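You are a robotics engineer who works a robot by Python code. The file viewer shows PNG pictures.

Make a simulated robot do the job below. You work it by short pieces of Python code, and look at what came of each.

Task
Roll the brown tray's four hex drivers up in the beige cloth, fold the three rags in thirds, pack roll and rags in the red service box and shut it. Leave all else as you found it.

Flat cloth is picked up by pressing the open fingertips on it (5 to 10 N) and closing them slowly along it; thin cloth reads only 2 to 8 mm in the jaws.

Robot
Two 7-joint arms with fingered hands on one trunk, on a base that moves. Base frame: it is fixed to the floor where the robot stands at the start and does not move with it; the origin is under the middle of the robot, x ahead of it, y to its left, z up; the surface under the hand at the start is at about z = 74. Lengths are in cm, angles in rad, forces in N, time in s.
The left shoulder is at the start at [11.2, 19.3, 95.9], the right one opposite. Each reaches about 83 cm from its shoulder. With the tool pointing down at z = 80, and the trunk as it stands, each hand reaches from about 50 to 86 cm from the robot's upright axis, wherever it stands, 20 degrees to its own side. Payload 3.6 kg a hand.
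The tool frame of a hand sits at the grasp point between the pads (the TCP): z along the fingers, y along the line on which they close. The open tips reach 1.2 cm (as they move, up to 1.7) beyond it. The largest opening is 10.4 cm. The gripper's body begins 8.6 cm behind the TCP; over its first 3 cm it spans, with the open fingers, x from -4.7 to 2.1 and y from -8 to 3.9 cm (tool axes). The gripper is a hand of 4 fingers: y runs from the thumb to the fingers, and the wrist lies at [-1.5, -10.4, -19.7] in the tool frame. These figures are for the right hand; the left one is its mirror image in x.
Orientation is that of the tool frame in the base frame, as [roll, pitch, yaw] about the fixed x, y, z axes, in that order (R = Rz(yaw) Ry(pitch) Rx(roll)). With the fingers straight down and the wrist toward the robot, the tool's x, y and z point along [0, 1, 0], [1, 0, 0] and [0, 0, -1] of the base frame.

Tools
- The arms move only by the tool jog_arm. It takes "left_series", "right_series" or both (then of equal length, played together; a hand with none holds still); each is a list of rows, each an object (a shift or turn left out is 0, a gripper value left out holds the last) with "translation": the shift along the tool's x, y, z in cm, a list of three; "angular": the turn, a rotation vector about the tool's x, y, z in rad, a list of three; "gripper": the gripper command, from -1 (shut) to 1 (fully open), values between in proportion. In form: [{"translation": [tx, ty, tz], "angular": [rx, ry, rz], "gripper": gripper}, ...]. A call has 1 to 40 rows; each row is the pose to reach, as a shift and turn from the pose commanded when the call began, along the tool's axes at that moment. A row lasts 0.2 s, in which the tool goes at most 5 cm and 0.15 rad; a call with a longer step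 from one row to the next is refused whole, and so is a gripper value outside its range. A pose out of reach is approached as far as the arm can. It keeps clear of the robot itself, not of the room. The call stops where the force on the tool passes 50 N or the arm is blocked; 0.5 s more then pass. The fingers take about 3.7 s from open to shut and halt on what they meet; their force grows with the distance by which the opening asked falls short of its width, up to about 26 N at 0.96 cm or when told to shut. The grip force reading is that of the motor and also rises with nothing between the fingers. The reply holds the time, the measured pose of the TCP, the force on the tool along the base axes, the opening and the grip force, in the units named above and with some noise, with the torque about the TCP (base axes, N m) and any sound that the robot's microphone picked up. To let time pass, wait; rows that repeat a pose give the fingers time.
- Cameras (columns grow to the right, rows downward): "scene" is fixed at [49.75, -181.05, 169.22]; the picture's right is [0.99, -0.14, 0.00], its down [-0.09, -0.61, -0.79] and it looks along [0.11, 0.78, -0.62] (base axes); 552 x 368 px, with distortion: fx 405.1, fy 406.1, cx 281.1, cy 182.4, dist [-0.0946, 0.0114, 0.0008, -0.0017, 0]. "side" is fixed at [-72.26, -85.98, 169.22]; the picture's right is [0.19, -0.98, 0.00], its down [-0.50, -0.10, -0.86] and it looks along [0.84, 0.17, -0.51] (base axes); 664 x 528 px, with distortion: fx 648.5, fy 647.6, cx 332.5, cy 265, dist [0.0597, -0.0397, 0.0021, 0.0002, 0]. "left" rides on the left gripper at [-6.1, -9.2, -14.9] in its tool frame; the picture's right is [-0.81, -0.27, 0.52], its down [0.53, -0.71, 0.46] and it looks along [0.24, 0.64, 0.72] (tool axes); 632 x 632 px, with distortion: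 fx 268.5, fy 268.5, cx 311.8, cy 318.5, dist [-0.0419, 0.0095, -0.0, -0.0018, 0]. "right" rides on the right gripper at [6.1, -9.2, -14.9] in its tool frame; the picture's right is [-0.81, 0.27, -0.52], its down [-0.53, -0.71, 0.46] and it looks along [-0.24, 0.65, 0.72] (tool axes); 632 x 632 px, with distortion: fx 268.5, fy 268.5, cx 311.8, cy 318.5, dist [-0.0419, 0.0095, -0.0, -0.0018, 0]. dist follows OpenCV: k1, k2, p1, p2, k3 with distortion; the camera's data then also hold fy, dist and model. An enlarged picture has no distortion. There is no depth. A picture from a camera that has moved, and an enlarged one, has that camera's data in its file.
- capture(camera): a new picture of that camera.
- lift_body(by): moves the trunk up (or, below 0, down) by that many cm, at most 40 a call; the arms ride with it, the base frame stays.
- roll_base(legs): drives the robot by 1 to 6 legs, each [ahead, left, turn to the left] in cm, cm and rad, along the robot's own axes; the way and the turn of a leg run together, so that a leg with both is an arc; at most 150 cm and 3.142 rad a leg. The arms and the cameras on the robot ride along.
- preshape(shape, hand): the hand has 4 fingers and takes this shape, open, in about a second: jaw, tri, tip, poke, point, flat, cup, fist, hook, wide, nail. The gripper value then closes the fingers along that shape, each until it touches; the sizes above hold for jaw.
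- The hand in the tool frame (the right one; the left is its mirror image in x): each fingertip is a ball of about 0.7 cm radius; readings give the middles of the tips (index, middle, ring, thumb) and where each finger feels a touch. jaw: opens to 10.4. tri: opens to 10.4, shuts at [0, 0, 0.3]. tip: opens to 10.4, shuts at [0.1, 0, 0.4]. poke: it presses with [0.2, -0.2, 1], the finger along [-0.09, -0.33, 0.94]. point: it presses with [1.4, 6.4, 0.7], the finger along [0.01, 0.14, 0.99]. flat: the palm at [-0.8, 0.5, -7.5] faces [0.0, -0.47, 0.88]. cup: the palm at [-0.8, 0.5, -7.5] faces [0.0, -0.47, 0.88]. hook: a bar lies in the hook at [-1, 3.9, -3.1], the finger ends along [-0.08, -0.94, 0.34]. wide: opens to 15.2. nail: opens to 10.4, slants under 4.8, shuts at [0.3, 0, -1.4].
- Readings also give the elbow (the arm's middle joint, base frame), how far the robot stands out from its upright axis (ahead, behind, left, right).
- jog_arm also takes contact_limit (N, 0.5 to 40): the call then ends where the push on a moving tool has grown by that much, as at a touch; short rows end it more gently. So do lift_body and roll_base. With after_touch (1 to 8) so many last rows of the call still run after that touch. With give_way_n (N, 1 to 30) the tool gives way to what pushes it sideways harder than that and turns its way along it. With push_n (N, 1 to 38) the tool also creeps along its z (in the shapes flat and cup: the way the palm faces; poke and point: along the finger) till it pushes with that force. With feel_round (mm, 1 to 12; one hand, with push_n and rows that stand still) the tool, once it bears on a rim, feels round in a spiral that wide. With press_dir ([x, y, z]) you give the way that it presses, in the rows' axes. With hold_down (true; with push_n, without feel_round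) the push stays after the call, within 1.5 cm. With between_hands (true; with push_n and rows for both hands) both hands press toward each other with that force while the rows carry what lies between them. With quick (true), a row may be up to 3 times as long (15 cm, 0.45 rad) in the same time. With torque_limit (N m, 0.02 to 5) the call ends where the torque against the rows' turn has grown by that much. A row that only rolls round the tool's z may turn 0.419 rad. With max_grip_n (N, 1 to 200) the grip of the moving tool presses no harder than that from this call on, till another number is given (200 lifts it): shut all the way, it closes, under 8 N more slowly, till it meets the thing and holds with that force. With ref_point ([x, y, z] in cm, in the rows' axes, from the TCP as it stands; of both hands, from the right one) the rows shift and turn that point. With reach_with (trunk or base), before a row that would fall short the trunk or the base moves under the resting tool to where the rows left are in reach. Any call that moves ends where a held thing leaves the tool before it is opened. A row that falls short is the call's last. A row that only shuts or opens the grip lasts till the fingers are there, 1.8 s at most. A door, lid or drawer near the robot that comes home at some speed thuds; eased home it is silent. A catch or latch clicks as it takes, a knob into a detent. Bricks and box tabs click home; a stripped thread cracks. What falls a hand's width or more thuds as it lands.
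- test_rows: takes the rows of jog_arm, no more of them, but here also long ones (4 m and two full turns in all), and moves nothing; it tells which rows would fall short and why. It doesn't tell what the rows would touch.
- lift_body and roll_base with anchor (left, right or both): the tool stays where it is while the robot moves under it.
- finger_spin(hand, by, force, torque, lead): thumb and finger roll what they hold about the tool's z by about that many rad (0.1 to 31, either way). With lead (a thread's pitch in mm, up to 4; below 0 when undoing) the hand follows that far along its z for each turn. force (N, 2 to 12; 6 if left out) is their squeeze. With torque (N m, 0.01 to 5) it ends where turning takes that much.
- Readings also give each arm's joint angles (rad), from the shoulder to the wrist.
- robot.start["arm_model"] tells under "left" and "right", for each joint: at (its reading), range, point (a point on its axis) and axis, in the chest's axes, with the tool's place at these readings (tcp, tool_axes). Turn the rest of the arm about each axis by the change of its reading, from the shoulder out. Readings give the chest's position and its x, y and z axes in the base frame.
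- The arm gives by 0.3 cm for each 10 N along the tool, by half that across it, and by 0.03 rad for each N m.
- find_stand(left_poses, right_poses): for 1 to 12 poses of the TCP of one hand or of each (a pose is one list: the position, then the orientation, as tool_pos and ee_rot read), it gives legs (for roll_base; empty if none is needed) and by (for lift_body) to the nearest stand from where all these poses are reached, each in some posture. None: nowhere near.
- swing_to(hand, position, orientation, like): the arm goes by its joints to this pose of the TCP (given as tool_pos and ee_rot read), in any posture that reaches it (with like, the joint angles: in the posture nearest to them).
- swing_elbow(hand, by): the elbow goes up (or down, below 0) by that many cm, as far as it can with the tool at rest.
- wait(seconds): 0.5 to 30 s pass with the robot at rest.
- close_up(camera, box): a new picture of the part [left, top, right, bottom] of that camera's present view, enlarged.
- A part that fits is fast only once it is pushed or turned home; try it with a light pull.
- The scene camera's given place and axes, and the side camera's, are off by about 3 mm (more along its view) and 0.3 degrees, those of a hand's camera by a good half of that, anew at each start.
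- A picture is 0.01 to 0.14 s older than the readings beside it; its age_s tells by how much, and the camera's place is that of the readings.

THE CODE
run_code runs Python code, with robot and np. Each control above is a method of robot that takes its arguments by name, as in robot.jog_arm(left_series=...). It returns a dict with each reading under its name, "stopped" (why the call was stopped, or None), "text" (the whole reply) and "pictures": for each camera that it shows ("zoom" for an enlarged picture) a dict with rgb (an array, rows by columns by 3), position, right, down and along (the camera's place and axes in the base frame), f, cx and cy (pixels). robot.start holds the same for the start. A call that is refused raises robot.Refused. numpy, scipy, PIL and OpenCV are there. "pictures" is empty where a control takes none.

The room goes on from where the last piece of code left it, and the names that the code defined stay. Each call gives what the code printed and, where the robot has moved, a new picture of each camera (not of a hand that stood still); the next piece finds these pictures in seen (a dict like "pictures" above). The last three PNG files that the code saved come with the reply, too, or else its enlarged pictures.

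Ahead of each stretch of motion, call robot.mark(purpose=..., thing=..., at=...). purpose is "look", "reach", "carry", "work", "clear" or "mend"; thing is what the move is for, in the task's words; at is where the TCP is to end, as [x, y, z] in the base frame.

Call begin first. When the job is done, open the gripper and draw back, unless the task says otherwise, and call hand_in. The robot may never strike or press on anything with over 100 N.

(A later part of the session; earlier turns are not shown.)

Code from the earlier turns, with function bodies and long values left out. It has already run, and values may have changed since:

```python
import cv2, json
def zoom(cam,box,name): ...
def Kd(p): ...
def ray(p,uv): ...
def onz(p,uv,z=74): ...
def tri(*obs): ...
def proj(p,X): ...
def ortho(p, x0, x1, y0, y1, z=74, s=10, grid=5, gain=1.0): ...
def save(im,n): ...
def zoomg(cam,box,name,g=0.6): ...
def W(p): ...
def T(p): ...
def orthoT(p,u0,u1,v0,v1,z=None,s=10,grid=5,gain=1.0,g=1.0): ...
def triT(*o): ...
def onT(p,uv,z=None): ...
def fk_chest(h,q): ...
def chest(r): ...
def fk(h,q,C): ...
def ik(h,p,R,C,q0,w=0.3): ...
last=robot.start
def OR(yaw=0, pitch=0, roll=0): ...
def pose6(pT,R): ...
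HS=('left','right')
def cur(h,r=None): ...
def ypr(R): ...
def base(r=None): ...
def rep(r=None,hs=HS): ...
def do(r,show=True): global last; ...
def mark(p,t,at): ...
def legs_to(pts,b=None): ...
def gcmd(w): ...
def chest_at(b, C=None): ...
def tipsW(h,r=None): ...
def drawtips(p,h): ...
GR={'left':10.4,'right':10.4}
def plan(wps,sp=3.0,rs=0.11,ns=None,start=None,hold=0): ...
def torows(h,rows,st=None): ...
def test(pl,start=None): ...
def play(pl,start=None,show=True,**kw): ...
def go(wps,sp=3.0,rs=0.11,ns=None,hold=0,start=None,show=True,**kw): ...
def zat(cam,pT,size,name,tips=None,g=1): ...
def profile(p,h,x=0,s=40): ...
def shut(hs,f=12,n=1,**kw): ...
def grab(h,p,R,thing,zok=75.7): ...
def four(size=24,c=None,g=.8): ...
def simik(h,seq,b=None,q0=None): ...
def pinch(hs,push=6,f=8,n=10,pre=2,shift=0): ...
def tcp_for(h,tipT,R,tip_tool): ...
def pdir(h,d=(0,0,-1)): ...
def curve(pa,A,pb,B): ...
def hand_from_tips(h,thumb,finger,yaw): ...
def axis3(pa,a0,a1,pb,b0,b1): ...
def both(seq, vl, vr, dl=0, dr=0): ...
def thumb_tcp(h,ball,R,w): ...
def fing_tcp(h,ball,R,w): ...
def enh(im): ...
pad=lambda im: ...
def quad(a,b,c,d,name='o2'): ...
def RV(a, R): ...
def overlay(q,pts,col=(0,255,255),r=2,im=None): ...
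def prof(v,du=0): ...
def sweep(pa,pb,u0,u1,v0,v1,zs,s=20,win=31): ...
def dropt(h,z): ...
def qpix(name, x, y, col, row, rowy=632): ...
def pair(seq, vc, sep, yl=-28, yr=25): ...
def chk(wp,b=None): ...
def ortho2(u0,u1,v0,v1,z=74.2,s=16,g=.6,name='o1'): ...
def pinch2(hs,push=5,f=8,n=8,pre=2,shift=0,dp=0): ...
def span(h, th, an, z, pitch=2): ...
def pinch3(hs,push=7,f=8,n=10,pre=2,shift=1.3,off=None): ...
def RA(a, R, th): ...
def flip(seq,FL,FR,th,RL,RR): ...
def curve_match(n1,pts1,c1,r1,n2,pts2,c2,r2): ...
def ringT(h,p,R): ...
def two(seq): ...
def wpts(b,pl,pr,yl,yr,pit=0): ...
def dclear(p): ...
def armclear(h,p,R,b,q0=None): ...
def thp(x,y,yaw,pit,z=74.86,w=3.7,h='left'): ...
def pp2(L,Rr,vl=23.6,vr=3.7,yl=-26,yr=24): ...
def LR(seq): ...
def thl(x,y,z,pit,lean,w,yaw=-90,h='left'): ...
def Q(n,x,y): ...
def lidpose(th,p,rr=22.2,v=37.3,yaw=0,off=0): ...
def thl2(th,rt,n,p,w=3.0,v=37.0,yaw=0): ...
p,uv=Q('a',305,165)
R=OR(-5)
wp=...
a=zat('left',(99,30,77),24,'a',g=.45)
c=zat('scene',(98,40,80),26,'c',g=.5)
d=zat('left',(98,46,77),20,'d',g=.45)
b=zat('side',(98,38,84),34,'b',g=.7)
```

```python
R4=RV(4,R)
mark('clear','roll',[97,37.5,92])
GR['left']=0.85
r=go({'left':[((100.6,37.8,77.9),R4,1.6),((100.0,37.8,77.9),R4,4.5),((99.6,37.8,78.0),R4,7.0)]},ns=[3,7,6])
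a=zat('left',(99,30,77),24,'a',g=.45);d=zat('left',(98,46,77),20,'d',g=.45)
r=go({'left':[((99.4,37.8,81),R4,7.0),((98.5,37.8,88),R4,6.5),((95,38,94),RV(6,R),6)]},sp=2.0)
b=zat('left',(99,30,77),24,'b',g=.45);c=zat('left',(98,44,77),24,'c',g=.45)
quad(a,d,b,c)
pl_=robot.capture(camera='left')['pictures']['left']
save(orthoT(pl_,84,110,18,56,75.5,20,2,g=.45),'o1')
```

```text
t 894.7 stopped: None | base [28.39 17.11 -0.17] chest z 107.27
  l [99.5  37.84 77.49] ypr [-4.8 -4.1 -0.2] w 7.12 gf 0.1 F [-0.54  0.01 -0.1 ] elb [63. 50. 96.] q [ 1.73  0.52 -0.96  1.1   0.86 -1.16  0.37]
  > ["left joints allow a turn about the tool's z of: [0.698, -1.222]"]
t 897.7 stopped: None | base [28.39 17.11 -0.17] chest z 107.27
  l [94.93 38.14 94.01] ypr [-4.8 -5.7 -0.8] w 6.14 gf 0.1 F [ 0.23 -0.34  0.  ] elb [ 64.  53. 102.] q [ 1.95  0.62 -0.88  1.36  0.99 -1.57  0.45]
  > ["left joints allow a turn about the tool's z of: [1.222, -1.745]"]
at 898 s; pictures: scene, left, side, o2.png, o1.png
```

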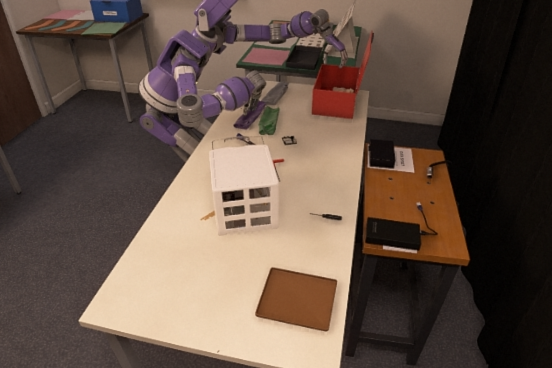

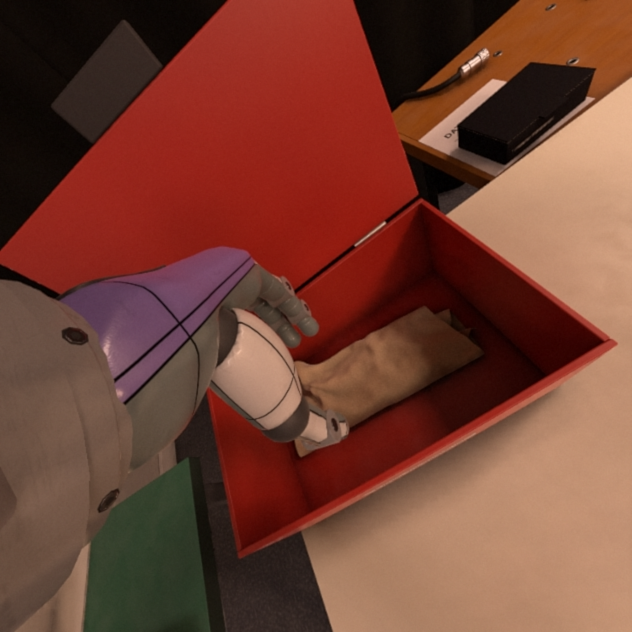

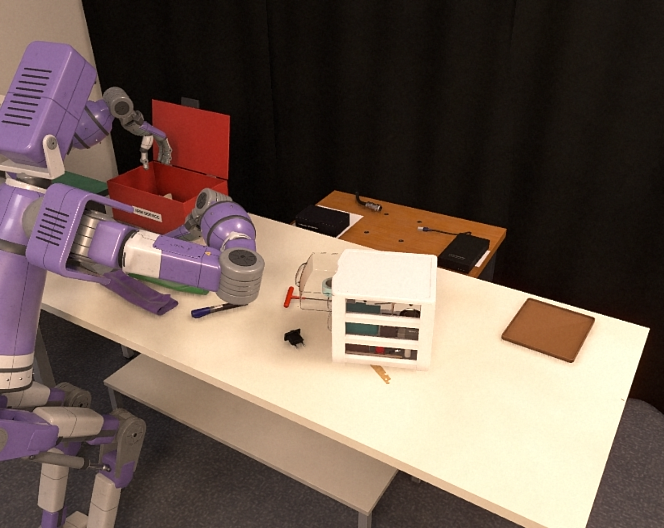

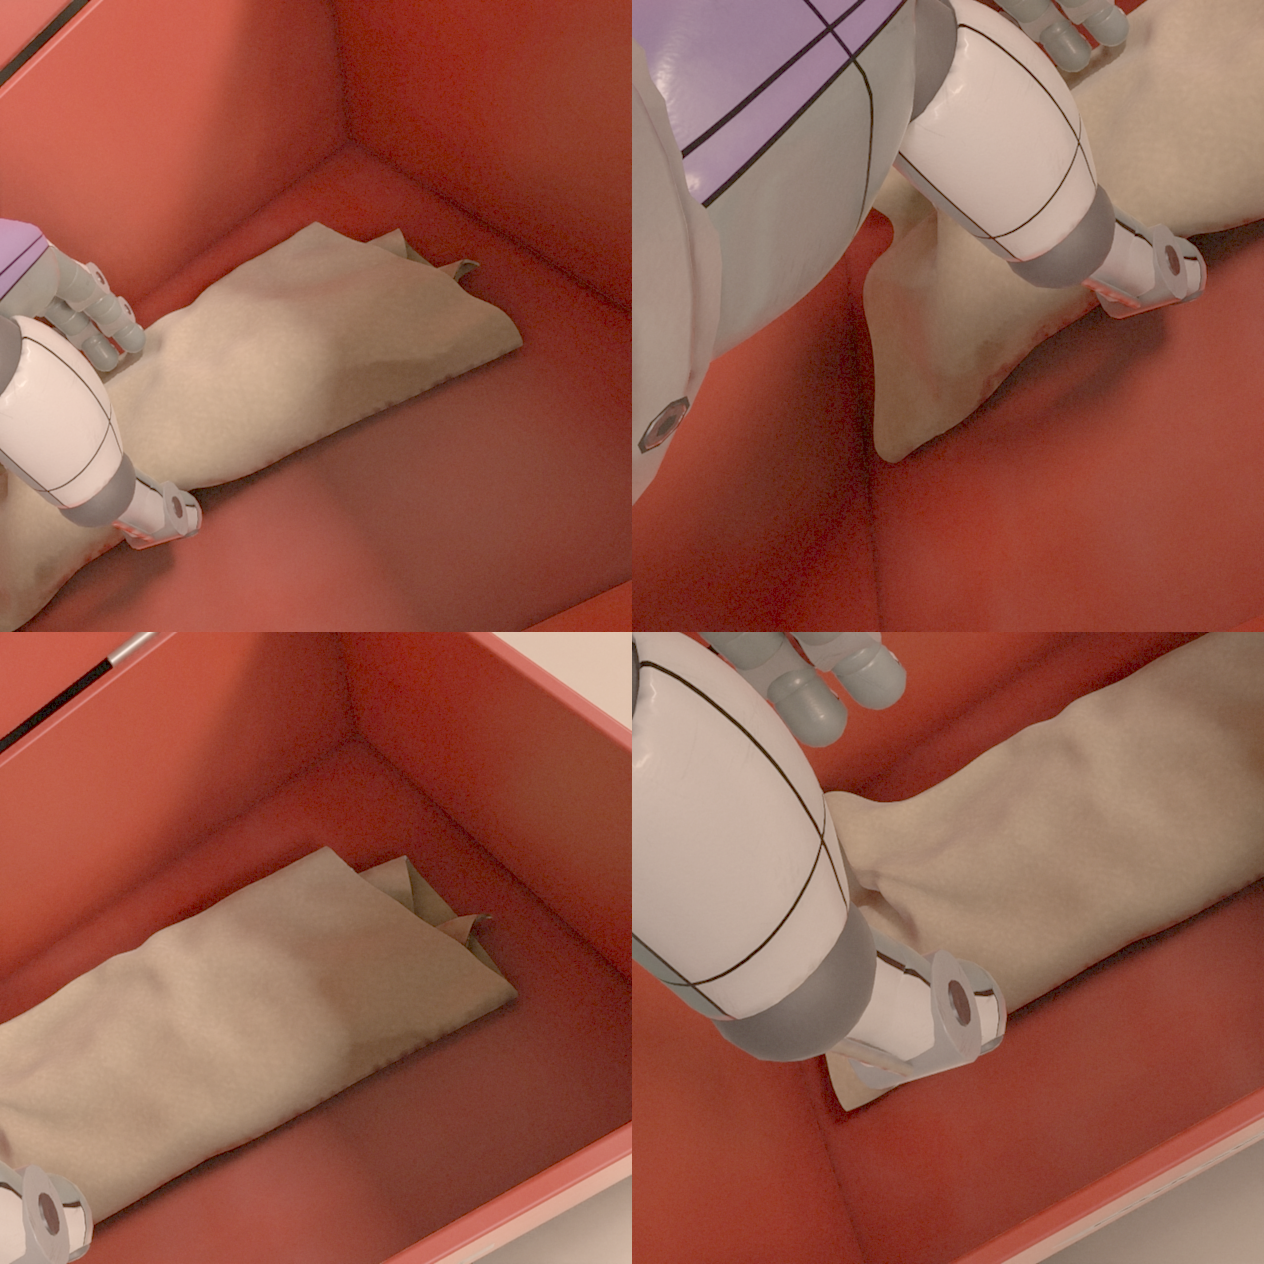

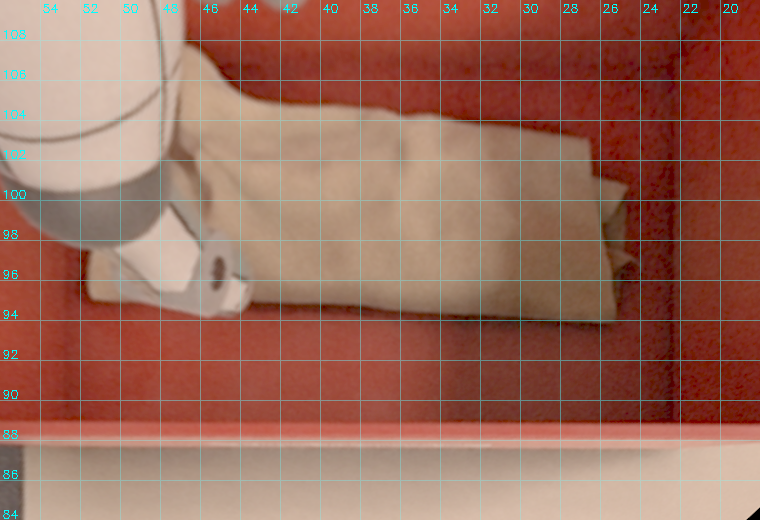

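```python
a=zat('scene',(75,85,85),60,'a',g=.6);b=zat('left',(100,75,82),40,'b',g=.6)
b['im']=b['im'];quad(a,b,a,b) if False else None
save(a['im'],'s1');save(b['im'],'s2')
```

```text
at 898 s; pictures: s1.png, s2.png
```

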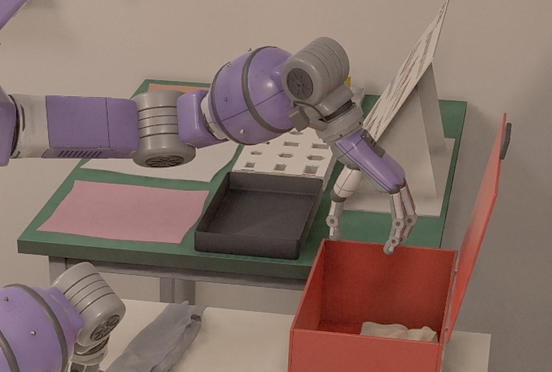

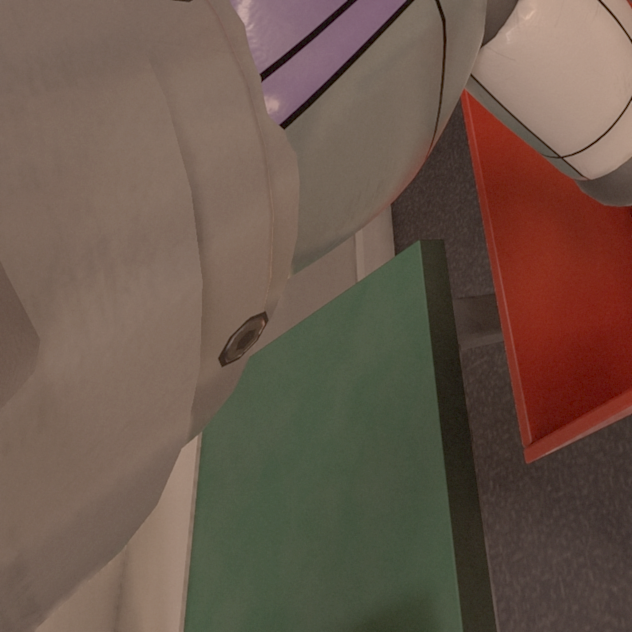

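```python
ps=robot.capture(camera='scene')['pictures']['scene']; pd=robot.capture(camera='side')['pictures']['side']
a=zat('scene',[75,28,76],70,'a'); b=zat('side',[72,25,76],65,'b')
save(np.vstack([cv2.resize(a['im'],(1000,int(1000*a['im'].shape[0]/a['im'].shape[1]))),cv2.resize(b['im'],(1000,int(1000*b['im'].shape[0]/b['im'].shape[1])))]),'o1')
pl=robot.capture(camera='left')['pictures']['left'];pr=robot.capture(camera='right')['pictures']['right']
save(np.hstack([pl['rgb'],pr['rgb']]),'o2')
save(np.hstack([cv2.resize(ps['rgb'],(792,528)),pd['rgb']]),'o3')
print(last['text'])
```

```text
time: 897.7
left_tool_pos: [102.27, 2.76, 94.01]
left_ee_rot: [-3.042, 0.014, 1.134]
left_ft_force: [0.1, -0.4, 0.0]
left_wrist_torque: [0.06, 0.0, 0.02]
left_gripper_width: 6.14
left_finger_force: 0.1
left_shape: jaw
left_fingertips: [[-0.63, 3.82, 0.44], [1.08, 3.68, 0.47], [2.88, 3.85, -0.01], [-0.02, -3.77, 0.36]]
left_joint angles: [1.948, 0.621, -0.876, 1.36, 0.993, -1.567, 0.447]
left_elbow: [77.9, 27.2, 101.9]
right_tool_pos: [57.89, -19.39, 83.45]
right_ee_rot: [-3.14, -0.277, 2.841]
right_ft_force: [-0.6, -0.9, 0.8]
right_wrist_torque: [0.05, -0.09, -0.07]
right_gripper_width: 3.89
right_finger_force: 0.0
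right_shape: jaw
right_fingertips: [[0.63, 2.71, 0.36], [-1.13, 2.75, 0.45], [-2.8, 2.77, 0.03], [-0.08, -2.67, 0.22]]
right_joint angles: [1.543, 1.171, -0.991, 2.222, 1.965, -1.326, -0.599]
right_elbow: [36.3, -45.5, 98.9]
left joints allow a turn about the tool's z of: [1.222, -1.745]
trunk travel left (down, up): [-29.0, 24.6]
robot x, y, heading: [32.57, 6.17, -0.358]
stands out: [74.0, 29.0, 43.0, 54.0]
chest position: [39.28, 3.51, 107.27]
chest axes: [[0.771, -0.2845, -0.5698], [0.3462, 0.9382, 0.0], [0.5345, -0.1972, 0.8218]]
at 898 s; pictures: o1.png, o2.png, o3.png
```

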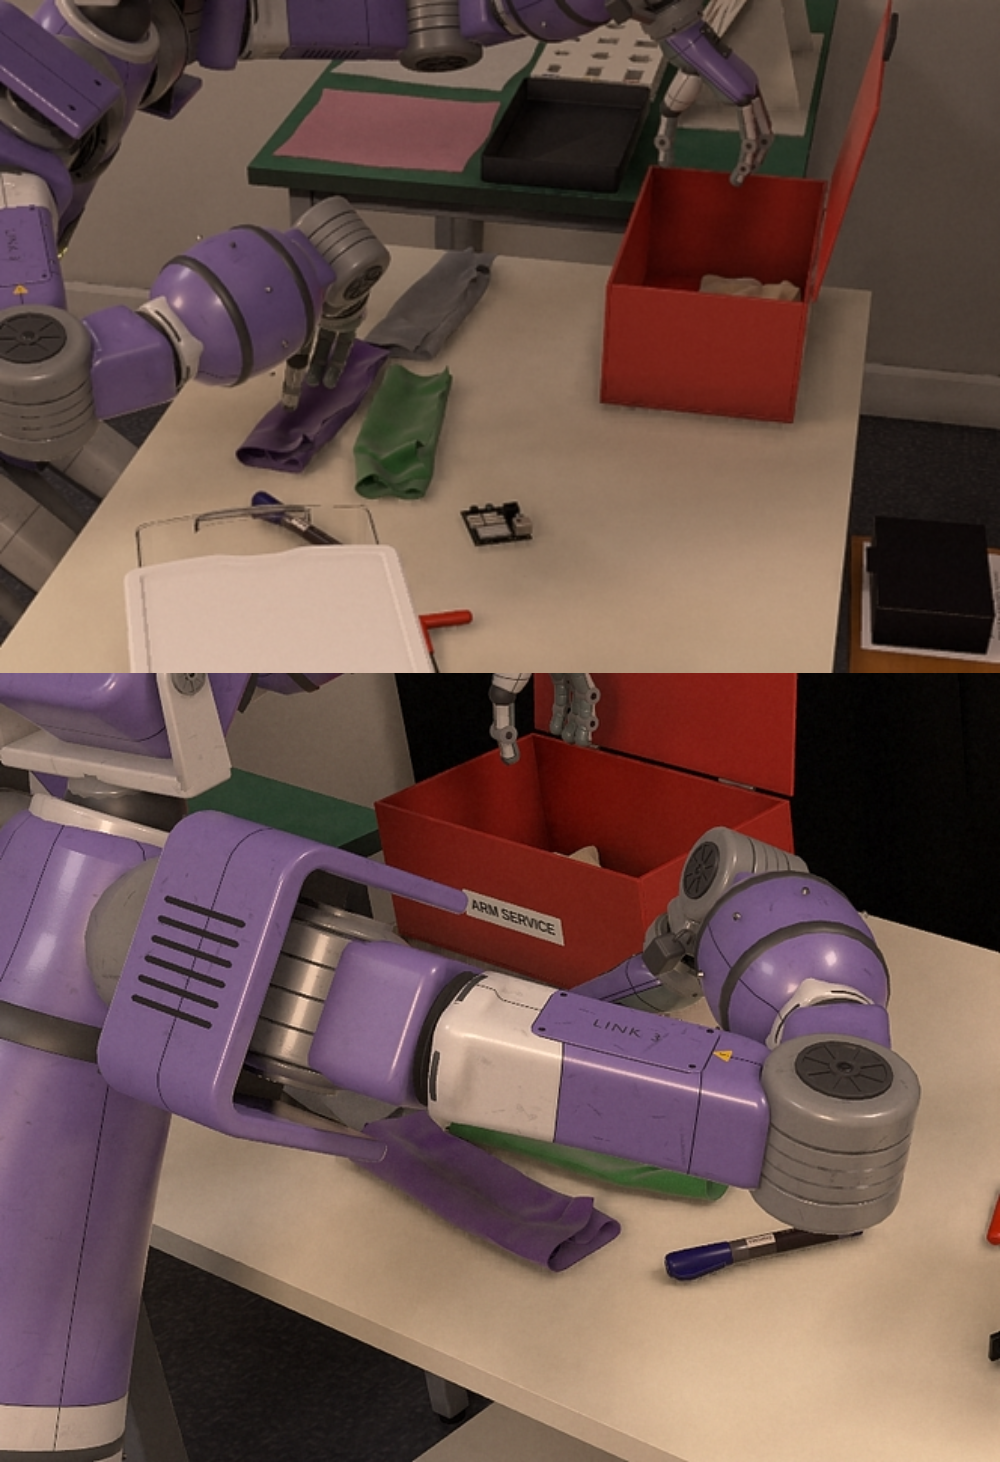

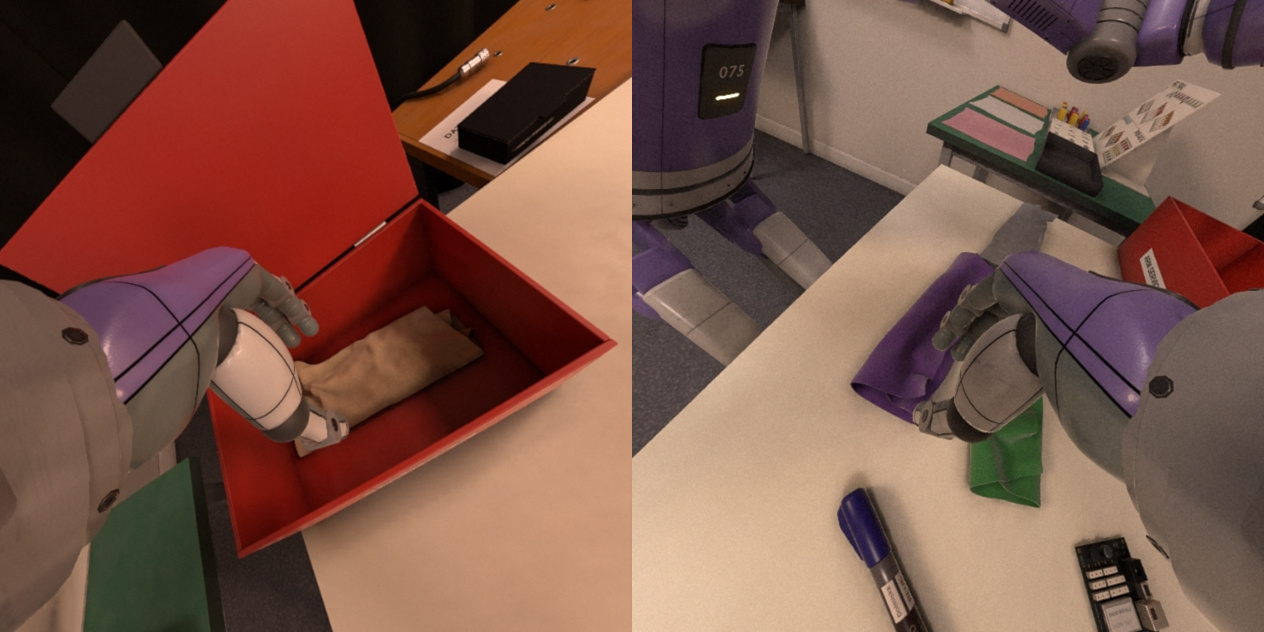

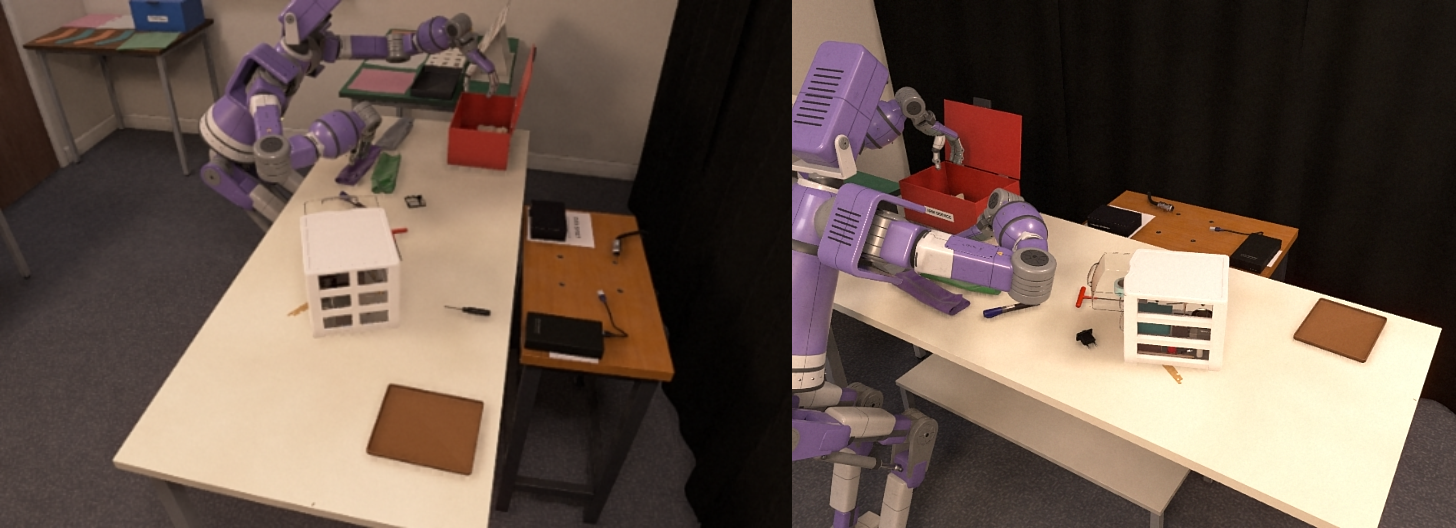

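```python
a=zat('left',[99,38,76],32,'a',g=.7); b=zat('left',[99,27,76],14,'b',g=.7); c=zat('scene',[64,26,75],36,'c',g=.7); d=zat('right',[63,14,75],36,'d',g=.7)
quad(a,b,c,d)
save(orthoT(pl,86,110,20,56,76,22,2,g=.7),'o1')
```

```text
at 898 s; pictures: o2.png, o1.png
```

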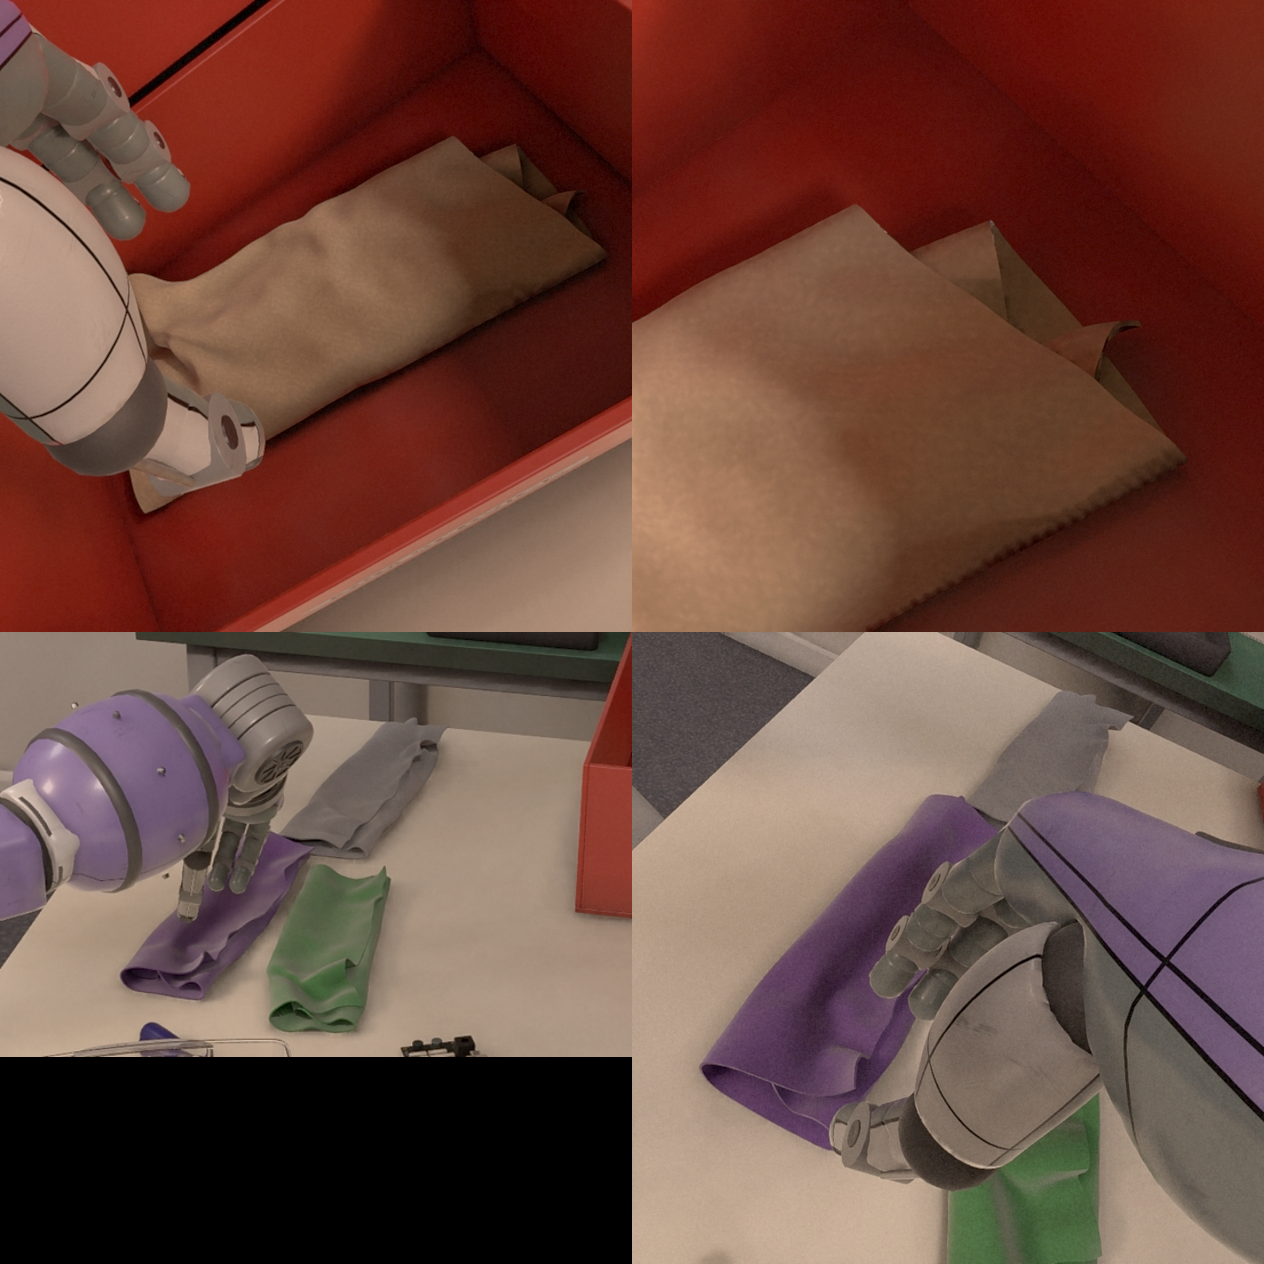

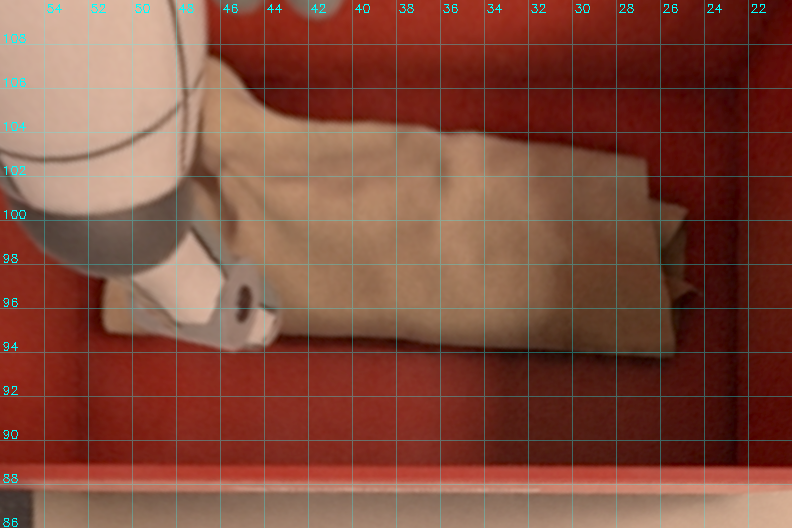

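```python
def strip_poses(c,ang,d,z,du=-.4,lean=0):
    # c centre (u,v), ang = direction right->left end (deg), d half spacing of TCPs
    e=np.array([np.cos(np.radians(ang)),np.sin(np.radians(ang))]);n=np.array([e[1],-e[0]])
    o={}
    for h,s in (('left',1),('right',-1)):
        p=np.array(c)+s*d*e+du*n
        o[h]=(np.r_[p,z],RA(lean,OR(ang-180 if h=='left' else ang),ang-90))
    return o
for b in [None,(28.4,24,0),(28.4,30,0),(28.4,37,0)]:
    print('base',b)
    for h in HS:
        seq=[strip_poses((69.6,10.65),96,8.15,76)[h],strip_poses((75,22),93,6.1,94)[h],strip_poses((91.8,37.4),90,6.1,95)[h],strip_poses((91.8,37.4),90,6.1,77.2)[h]]
        simik(h,seq,b=b)
print(robot.start['arm_model']['left'])
```

```text
base None
  l [68.35 18.71 76.  ] [-84.  -0.   0.] q [ 1.45  0.73 -1.09  2.14  1.25 -1.17 -0.25] err 0.0 0.00 elb [57. 55. 90.] wr [69. 29. 96.]
  l [74.28 28.07 94.  ] [-87.  -0.   0.] q [ 1.79  0.82 -0.8   1.94  1.79 -1.53 -0.46] err 0.0 0.00 elb [59. 58. 99.] wr [ 75.  39. 114.]
  l [91.4 43.5 95. ] [-90.  -0.   0.] q [ 2.15  0.54 -0.91  0.61  1.68 -1.85 -1.4 ] err 0.0 0.00 elb [ 65.  50. 107.] wr [ 93.  54. 115.]
  l [91.4 43.5 77.2] [-90.  -0.   0.] q [ 1.84  0.53 -0.92  0.58  1.67 -1.6  -1.61] err 0.0 0.00 elb [64. 50. 98.] wr [93. 54. 97.]
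  r [70.05  2.5  76.  ] [96. -0.  0.] q [ 1.47  1.04 -1.06  2.01  1.71 -1.17 -0.9 ] err 0.0 0.00 elb [ 52. -28.  96.] wr [73. -8. 96.]
  r [74.92 15.89 94.  ] [93. -0.  0.] q [ 1.97  0.6  -1.06  1.83  1.77 -1.4  -0.41] err 0.0 0.00 elb [ 64. -18. 102.] wr [ 77.   6. 114.]
  r [91.4 31.3 95. ] [90. -0.  0.] q [ 2.28 -0.29 -1.1   0.23  1.72 -1.43 -1.05] err 0.4 0.01 elb [ 66.   9. 110.] wr [ 92.  21. 115.]
  r [91.4 31.3 77.2] [90. -0.  0.] q [ 1.97 -0.3  -1.16  0.19  1.67 -1.19 -1.24] err 0.4 0.01 elb [ 66.  10. 101.] wr [92. 21. 97.]
base (28.4, 24, 0)
  l [68.35 18.71 76.  ] [-84.  -0.   0.] q [ 1.51  0.51 -1.18  2.06  1.14 -1.2  -0.12] err 0.0 0.00 elb [60. 56. 89.] wr [69. 29. 96.]
  l [74.28 28.07 94.  ] [-87.  -0.   0.] q [ 1.83  0.63 -0.86  1.93  1.67 -1.51 -0.31] err 0.0 0.00 elb [63. 60. 99.] wr [ 75.  39. 114.]
  l [91.4 43.5 95. ] [-90.  -0.   0.] q [ 2.08  0.5  -0.87  0.82  1.68 -1.78 -1.2 ] err 0.0 0.00 elb [ 66.  56. 105.] wr [ 93.  54. 115.]
  l [91.4 43.5 77.2] [-90.  -0.   0.] q [ 1.77  0.5  -0.9   0.8   1.63 -1.53 -1.4 ] err 0.0 0.00 elb [64. 56. 97.] wr [93. 54. 97.]
  r [70.05  2.5  76.  ] [96. -0.  0.] q [ 1.42  1.2  -1.01  1.94  1.86 -1.2  -1.12] err 0.0 0.00 elb [ 48. -24.  98.] wr [73. -8. 96.]
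  r [74.92 15.89 94.  ] [93. -0.  0.] q [ 1.94  0.79 -1.02  1.87  1.87 -1.44 -0.54] err 0.0 0.00 elb [ 61. -16. 102.] wr [ 77.   6. 114.]
  r [91.4 31.3 95. ] [90. -0.  0.] q [ 2.19  0.02 -1.14  0.69  1.75 -1.45 -0.9 ] err 0.0 0.00 elb [ 69.   7. 108.] wr [ 93.  21. 115.]
  r [91.4 31.3 77.2] [90. -0.  0.] q [ 1.9   0.02 -1.21  0.67  1.68 -1.21 -1.08] err 0.0 0.00 elb [68.  7. 98.] wr [93. 21. 97.]
base (28.4, 30, 0)
  l [68.35 18.71 76.  ] [-84.  -0.   0.] q [ 1.55  0.33 -1.24  1.94  1.06 -1.21 -0.04] err 0.0 0.00 elb [62. 57. 89.] wr [69. 29. 96.]
  l [74.28 28.07 94.  ] [-87.  -0.   0.] q [ 1.86  0.46 -0.91  1.88  1.57 -1.5  -0.21] err 0.0 0.00 elb [65. 61. 99.] wr [ 75.  39. 114.]
  l [91.4 43.5 95. ] [-90.  -0.   0.] q [ 2.05  0.42 -0.86  0.9   1.65 -1.73 -1.07] err 0.0 0.00 elb [ 67.  60. 104.] wr [ 93.  54. 115.]
  l [91.4 43.5 77.2] [-90.  -0.   0.] q [ 1.75  0.43 -0.9   0.89  1.59 -1.48 -1.27] err 0.0 0.00 elb [65. 60. 96.] wr [93. 54. 97.]
  r [70.05  2.5  76.  ] [96. -0.  0.] q [ 1.4   1.3  -0.99  1.84  1.97 -1.24 -1.32] err 0.0 0.00 elb [ 46. -19. 100.] wr [73. -8. 96.]
  r [74.92 15.89 94.  ] [93. -0.  0.] q [ 1.92  0.93 -0.98  1.86  1.95 -1.48 -0.68] err 0.0 0.00 elb [ 58. -13. 102.] wr [ 77.   6. 114.]
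  r [91.4 31.3 95. ] [90. -0.  0.] q [ 2.16  0.19 -1.14  0.85  1.79 -1.48 -0.91] err 0.0 0.00 elb [ 69.   7. 107.] wr [ 93.  21. 115.]
  r [91.4 31.3 77.2] [90. -0.  0.] q [ 1.87  0.2  -1.21  0.83  1.71 -1.24 -1.08] err 0.0 0.00 elb [67.  7. 98.] wr [93. 21. 97.]
base (28.4, 37, 0)
  l [68.35 18.71 76.  ] [-84.  -0.   0.] q [ 1.59  0.12 -1.29  1.76  1.01 -1.2   0.01] err 0.0 0.00 elb [64. 57. 89.] wr [69. 29. 96.]
  l [74.28 28.07 94.  ] [-87.  -0.   0.] q [ 1.89  0.26 -0.96  1.77  1.46 -1.49 -0.14] err 0.0 0.00 elb [67. 62. 99.] wr [ 75.  39. 114.]
  l [91.4 43.5 95. ] [-90.  -0.   0.] q [ 2.05  0.3  -0.85  0.92  1.59 -1.67 -0.97] err 0.0 0.00 elb [ 68.  63. 104.] wr [ 93.  54. 115.]
  l [91.4 43.5 77.2] [-90.  -0.   0.] q [ 1.75  0.31 -0.91  0.9   1.52 -1.42 -1.16] err 0.0 0.00 elb [66. 63. 95.] wr [93. 54. 97.]
  r [70.05  2.5  76.  ] [96. -0.  0.] q [ 1.39  1.37 -0.98  1.67  2.07 -1.33 -1.55] err 0.0 0.00 elb [ 45. -12. 101.] wr [73. -8. 96.]
  r [74.92 15.89 94.  ] [93. -0.  0.] q [ 1.88  1.08 -0.94  1.79  2.03 -1.55 -0.86] err 0.0 0.00 elb [ 54.  -9. 103.] wr [ 77.   6. 114.]
  r [91.4 31.3 95. ] [90. -0.  0.] q [ 2.14  0.35 -1.12  0.93  1.82 -1.54 -0.96] err 0.0 0.00 elb [ 68.   9. 106.] wr [ 93.  21. 115.]
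  r [91.4 31.3 77.2] [90. -0.  0.] q [ 1.85  0.36 -1.18  0.92  1.75 -1.29 -1.15] err 0.0 0.00 elb [66.  9. 98.] wr [93. 21. 97.]
{'at': [1.34582, 1.25611, -0.06405, 2.36754, 1.30271, -1.75196, 0.78208], 'range': [[-1.15192, 2.96706], [-0.40143, 2.56563], [-2.56563, 2.56563], [0.03491, 2.51327], [-2.86234, 2.86234], [-2.00713, 2.00713], [-3.00197, 3.00197]], 'point': [[2.0, 12.46, 0.0], [2.0, 19.26, 0.0], [4.82, 28.16, -0.65], [12.24, 48.87, 0.64], [13.27, 44.37, 9.14], [12.9, 30.79, 23.23], [18.26, 30.79, 22.0]], 'axis': [[0.0, -1.0, 0.0], [0.2232, 0.0, 0.9748], [-0.3017, -0.9509, 0.0691], [0.9107, -0.3089, -0.2741], [0.0186, 0.6938, -0.7199], [-0.1566, -0.7091, -0.6875], [-0.9747, -0.0015, 0.2236]], 'slides': [False, False, False, False, False, False, False], 'tcp': [33.6, 29.32, 14.87], 'tool_axes': [[-0.0014, 1.0, 0.0008], [0.7651, 0.0005, 0.6439], [0.6439, 0.0015, -0.7651]]}
at 898 s; pictures: none, as the robot has not moved
```

```python
for b in [(28.4,24,0)]:
    for nm,c,ang in (('purple',(59.4,14),83.3),('grey',(66.15,39.5),82.3)):
        print(nm,b)
        for h in HS:
            seq=[strip_poses(c,ang,8.15,83)[h],strip_poses(c,ang,8.15,75.5)[h],strip_poses(c,ang,6.1,75.5)[h],strip_poses((75,30),88,6.1,94)[h]]
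            simik(h,seq,b=b)
    simik('left',[thl2(*a)[:2] for a in [(99,19.6,-.9,32,2.4),(75,20.3,-.9,38,2.4),(30,21.4,-.9,50,2.8),(0,21.7,-1.2,52,3.2)]],b=b)
```

```text
purple (28.4, 24, 0)
  l [59.95 22.14 83.  ] [-97.  -0.   0.] q [ 1.56  0.61 -1.07  2.38  1.36 -1.35 -0.1 ] err 0.0 0.00 elb [60. 59. 92.] wr [ 63.  32. 103.]
  l [59.95 22.14 75.5 ] [-97.  -0.   0.] q [ 1.41  0.65 -1.19  2.31  1.18 -1.23 -0.24] err 0.0 0.00 elb [57. 60. 89.] wr [63. 32. 95.]
  l [59.71 20.11 75.5 ] [-97.  -0.   0.] q [ 1.42  0.58 -1.21  2.28  1.14 -1.25 -0.19] err 0.0 0.00 elb [58. 58. 88.] wr [62. 30. 95.]
  l [74.81 36.11 94.  ] [-92.  -0.   0.] q [ 1.76  0.79 -0.75  1.87  1.81 -1.61 -0.58] err 0.0 0.00 elb [59. 64. 99.] wr [ 77.  47. 114.]
  r [58.05  5.95 83.  ] [83. -0.  0.] q [ 1.49  1.57 -1.05  2.51  1.83 -0.93 -0.65] err 0.7 0.02 elb [ 40. -27. 106.] wr [ 59.  -5. 103.]
  r [58.05  5.95 75.5 ] [83. -0.  0.] q [ 1.34  1.52 -1.2   2.47  1.56 -0.76 -0.66] err 0.0 0.00 elb [ 41. -26. 104.] wr [58. -5. 95.]
  r [58.29  7.99 75.5 ] [83. -0.  0.] q [ 1.35  1.44 -1.2   2.49  1.46 -0.8  -0.54] err 0.0 0.00 elb [ 43. -26. 102.] wr [59. -3. 95.]
  r [74.39 23.92 94.  ] [88. -0.  0.] q [ 2.04  0.62 -1.15  1.89  1.75 -1.31 -0.28] err 0.0 0.00 elb [ 64. -11. 104.] wr [ 76.  13. 114.]
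grey (28.4, 24, 0)
  l [66.85 47.63 83.  ] [-98.  -0.   0.] q [ 1.36  1.32 -0.76  2.06  1.98 -1.35 -1.09] err 0.0 0.00 elb [ 45.  73. 101.] wr [ 70.  58. 103.]
  l [66.85 47.63 75.5 ] [-98.  -0.   0.] q [ 1.23  1.28 -0.84  2.    1.87 -1.21 -1.21] err 0.0 0.00 elb [45. 72. 98.] wr [70. 58. 95.]
  l [66.57 45.6  75.5 ] [-98.  -0.   0.] q [ 1.24  1.25 -0.85  2.04  1.83 -1.2  -1.13] err 0.0 0.00 elb [46. 72. 98.] wr [69. 56. 95.]
  l [74.81 36.11 94.  ] [-92.  -0.   0.] q [ 1.84  0.85 -0.87  1.87  1.87 -1.53 -0.6 ] err 0.0 0.00 elb [ 59.  65. 101.] wr [ 77.  47. 114.]
  r [64.66 31.48 83.  ] [82. -0.  0.] q [ 1.64  0.43 -1.15  2.22  1.14 -1.35  0.17] err 0.0 0.00 elb [63. -6. 92.] wr [ 65.  21. 103.]
  r [64.66 31.48 75.5 ] [82. -0.  0.] q [ 1.5   0.47 -1.26  2.15  0.99 -1.21  0.08] err 0.0 0.00 elb [61. -7. 89.] wr [65. 21. 95.]
  r [64.94 33.51 75.5 ] [82. -0.  0.] q [ 1.51  0.4  -1.27  2.1   0.97 -1.22  0.09] err 0.0 0.00 elb [61. -5. 88.] wr [65. 23. 95.]
  r [74.39 23.92 94.  ] [88. -0.  0.] q [ 1.84  0.51 -0.88  1.89  1.6  -1.52 -0.25] err 0.0 0.00 elb [65. -9. 98.] wr [ 76.  13. 114.]
  l [111.34  37.   108.6 ] [-0. 32.  0.] q [ 2.18  0.27 -0.96  0.89  0.56 -0.97  0.56] err 0.0 0.00 elb [ 68.  49. 108.] wr [ 92.  39. 120.]
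  l [102.89  37.   108.62] [ 0. 38. -0.] q [ 2.01  0.51 -0.92  1.55  0.41 -1.2   0.81] err 0.0 0.00 elb [ 65.  57. 103.] wr [ 83.  39. 118.]
  l [89.83 37.   99.56] [ 0. 50.  0.] q [ 1.57  0.78 -0.94  2.25 -0.07 -1.33  1.16] err 0.0 0.00 elb [58. 64. 94.] wr [ 68.  39. 104.]
  l [87.17 37.   88.64] [-0. 52.  0.] q [ 1.29  0.83 -1.07  2.24 -0.49 -1.22  1.38] err 0.0 0.00 elb [53. 64. 89.] wr [65. 39. 93.]
at 898 s; pictures: none, as the robot has not moved
```

```python
P=strip_poses((66.15,39.5),82.3,8.15,83)
mark('reach','grey rag',P['left'][0])
r=do(robot.roll_base(legs=legs_to([(28.2,25,0)])))
```

```text
t 899.4 stopped: None | base [28.11 25.1   0.17] chest z 107.27
  l [94.62 46.08 93.92] ypr [-4.7 -5.7 -0.8] w 6.14 gf 0.1 F [-0.34 -0.23  0.4 ] elb [ 63.  60. 102.] q [ 1.95  0.62 -0.88  1.36  0.99 -1.57  0.45]
  r [60.83  9.86 83.45] ypr [93.3 -0.1 15.9] w 3.89 gf 0.0 F [-0.25 -1.05  0.7 ] elb [ 50. -22.  99.] q [ 1.54  1.17 -0.99  2.22  1.97 -1.33 -0.6 ]
at 899 s; pictures: scene, right, left, side
```

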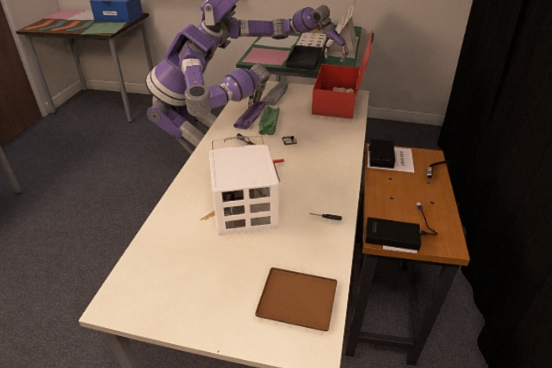

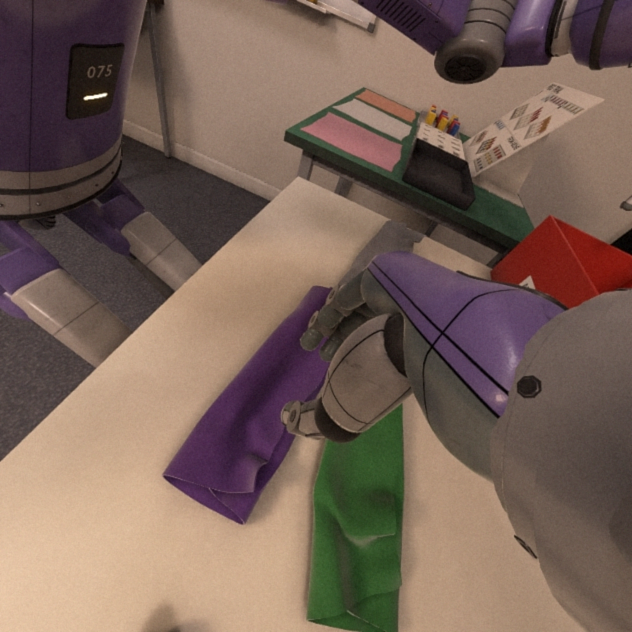

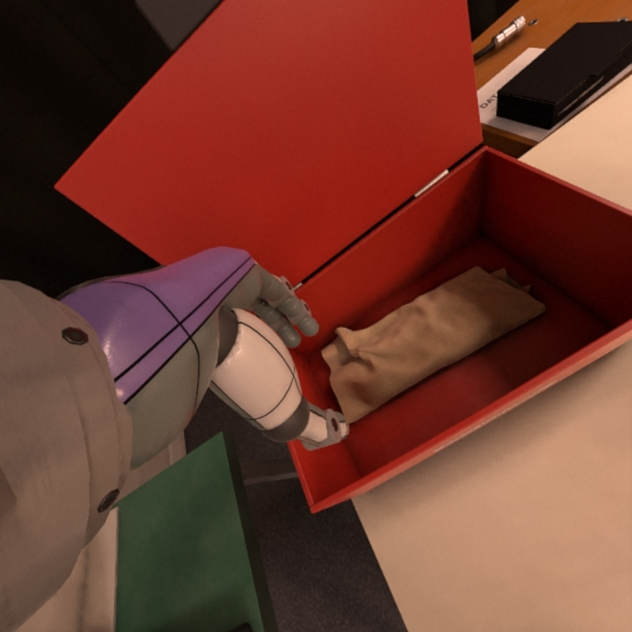

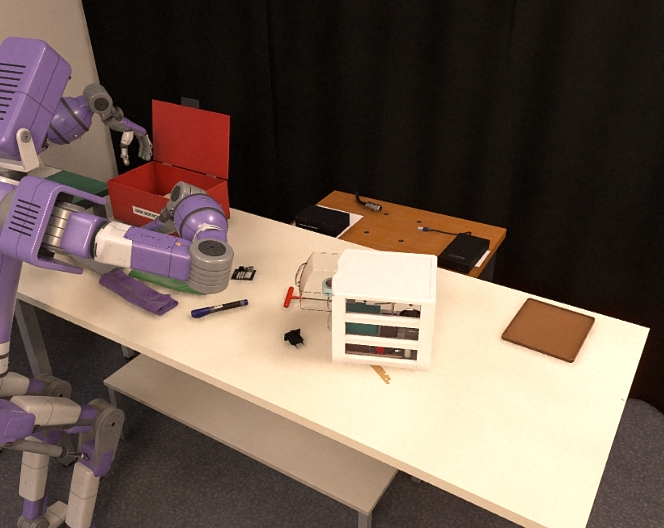

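```python
a=zat('left',[99,38,76],32,'a',g=.7); b=zat('left',[100,48,76],14,'b',g=.7); c=zat('right',[69.6,8,75],26,'c',g=.7); d=zat('right',[59,12,75],28,'d',g=.7)
quad(a,b,c,d)
pl=seen['left'];pr=seen['right']
save(np.vstack([orthoT(pl,86,110,20,56,76,22,2,g=.7),orthoT(pr,50,78,-6,30,75.5,22,2,g=.7)]),'o1')
```

```text
at 899 s; pictures: o2.png, o1.png
```

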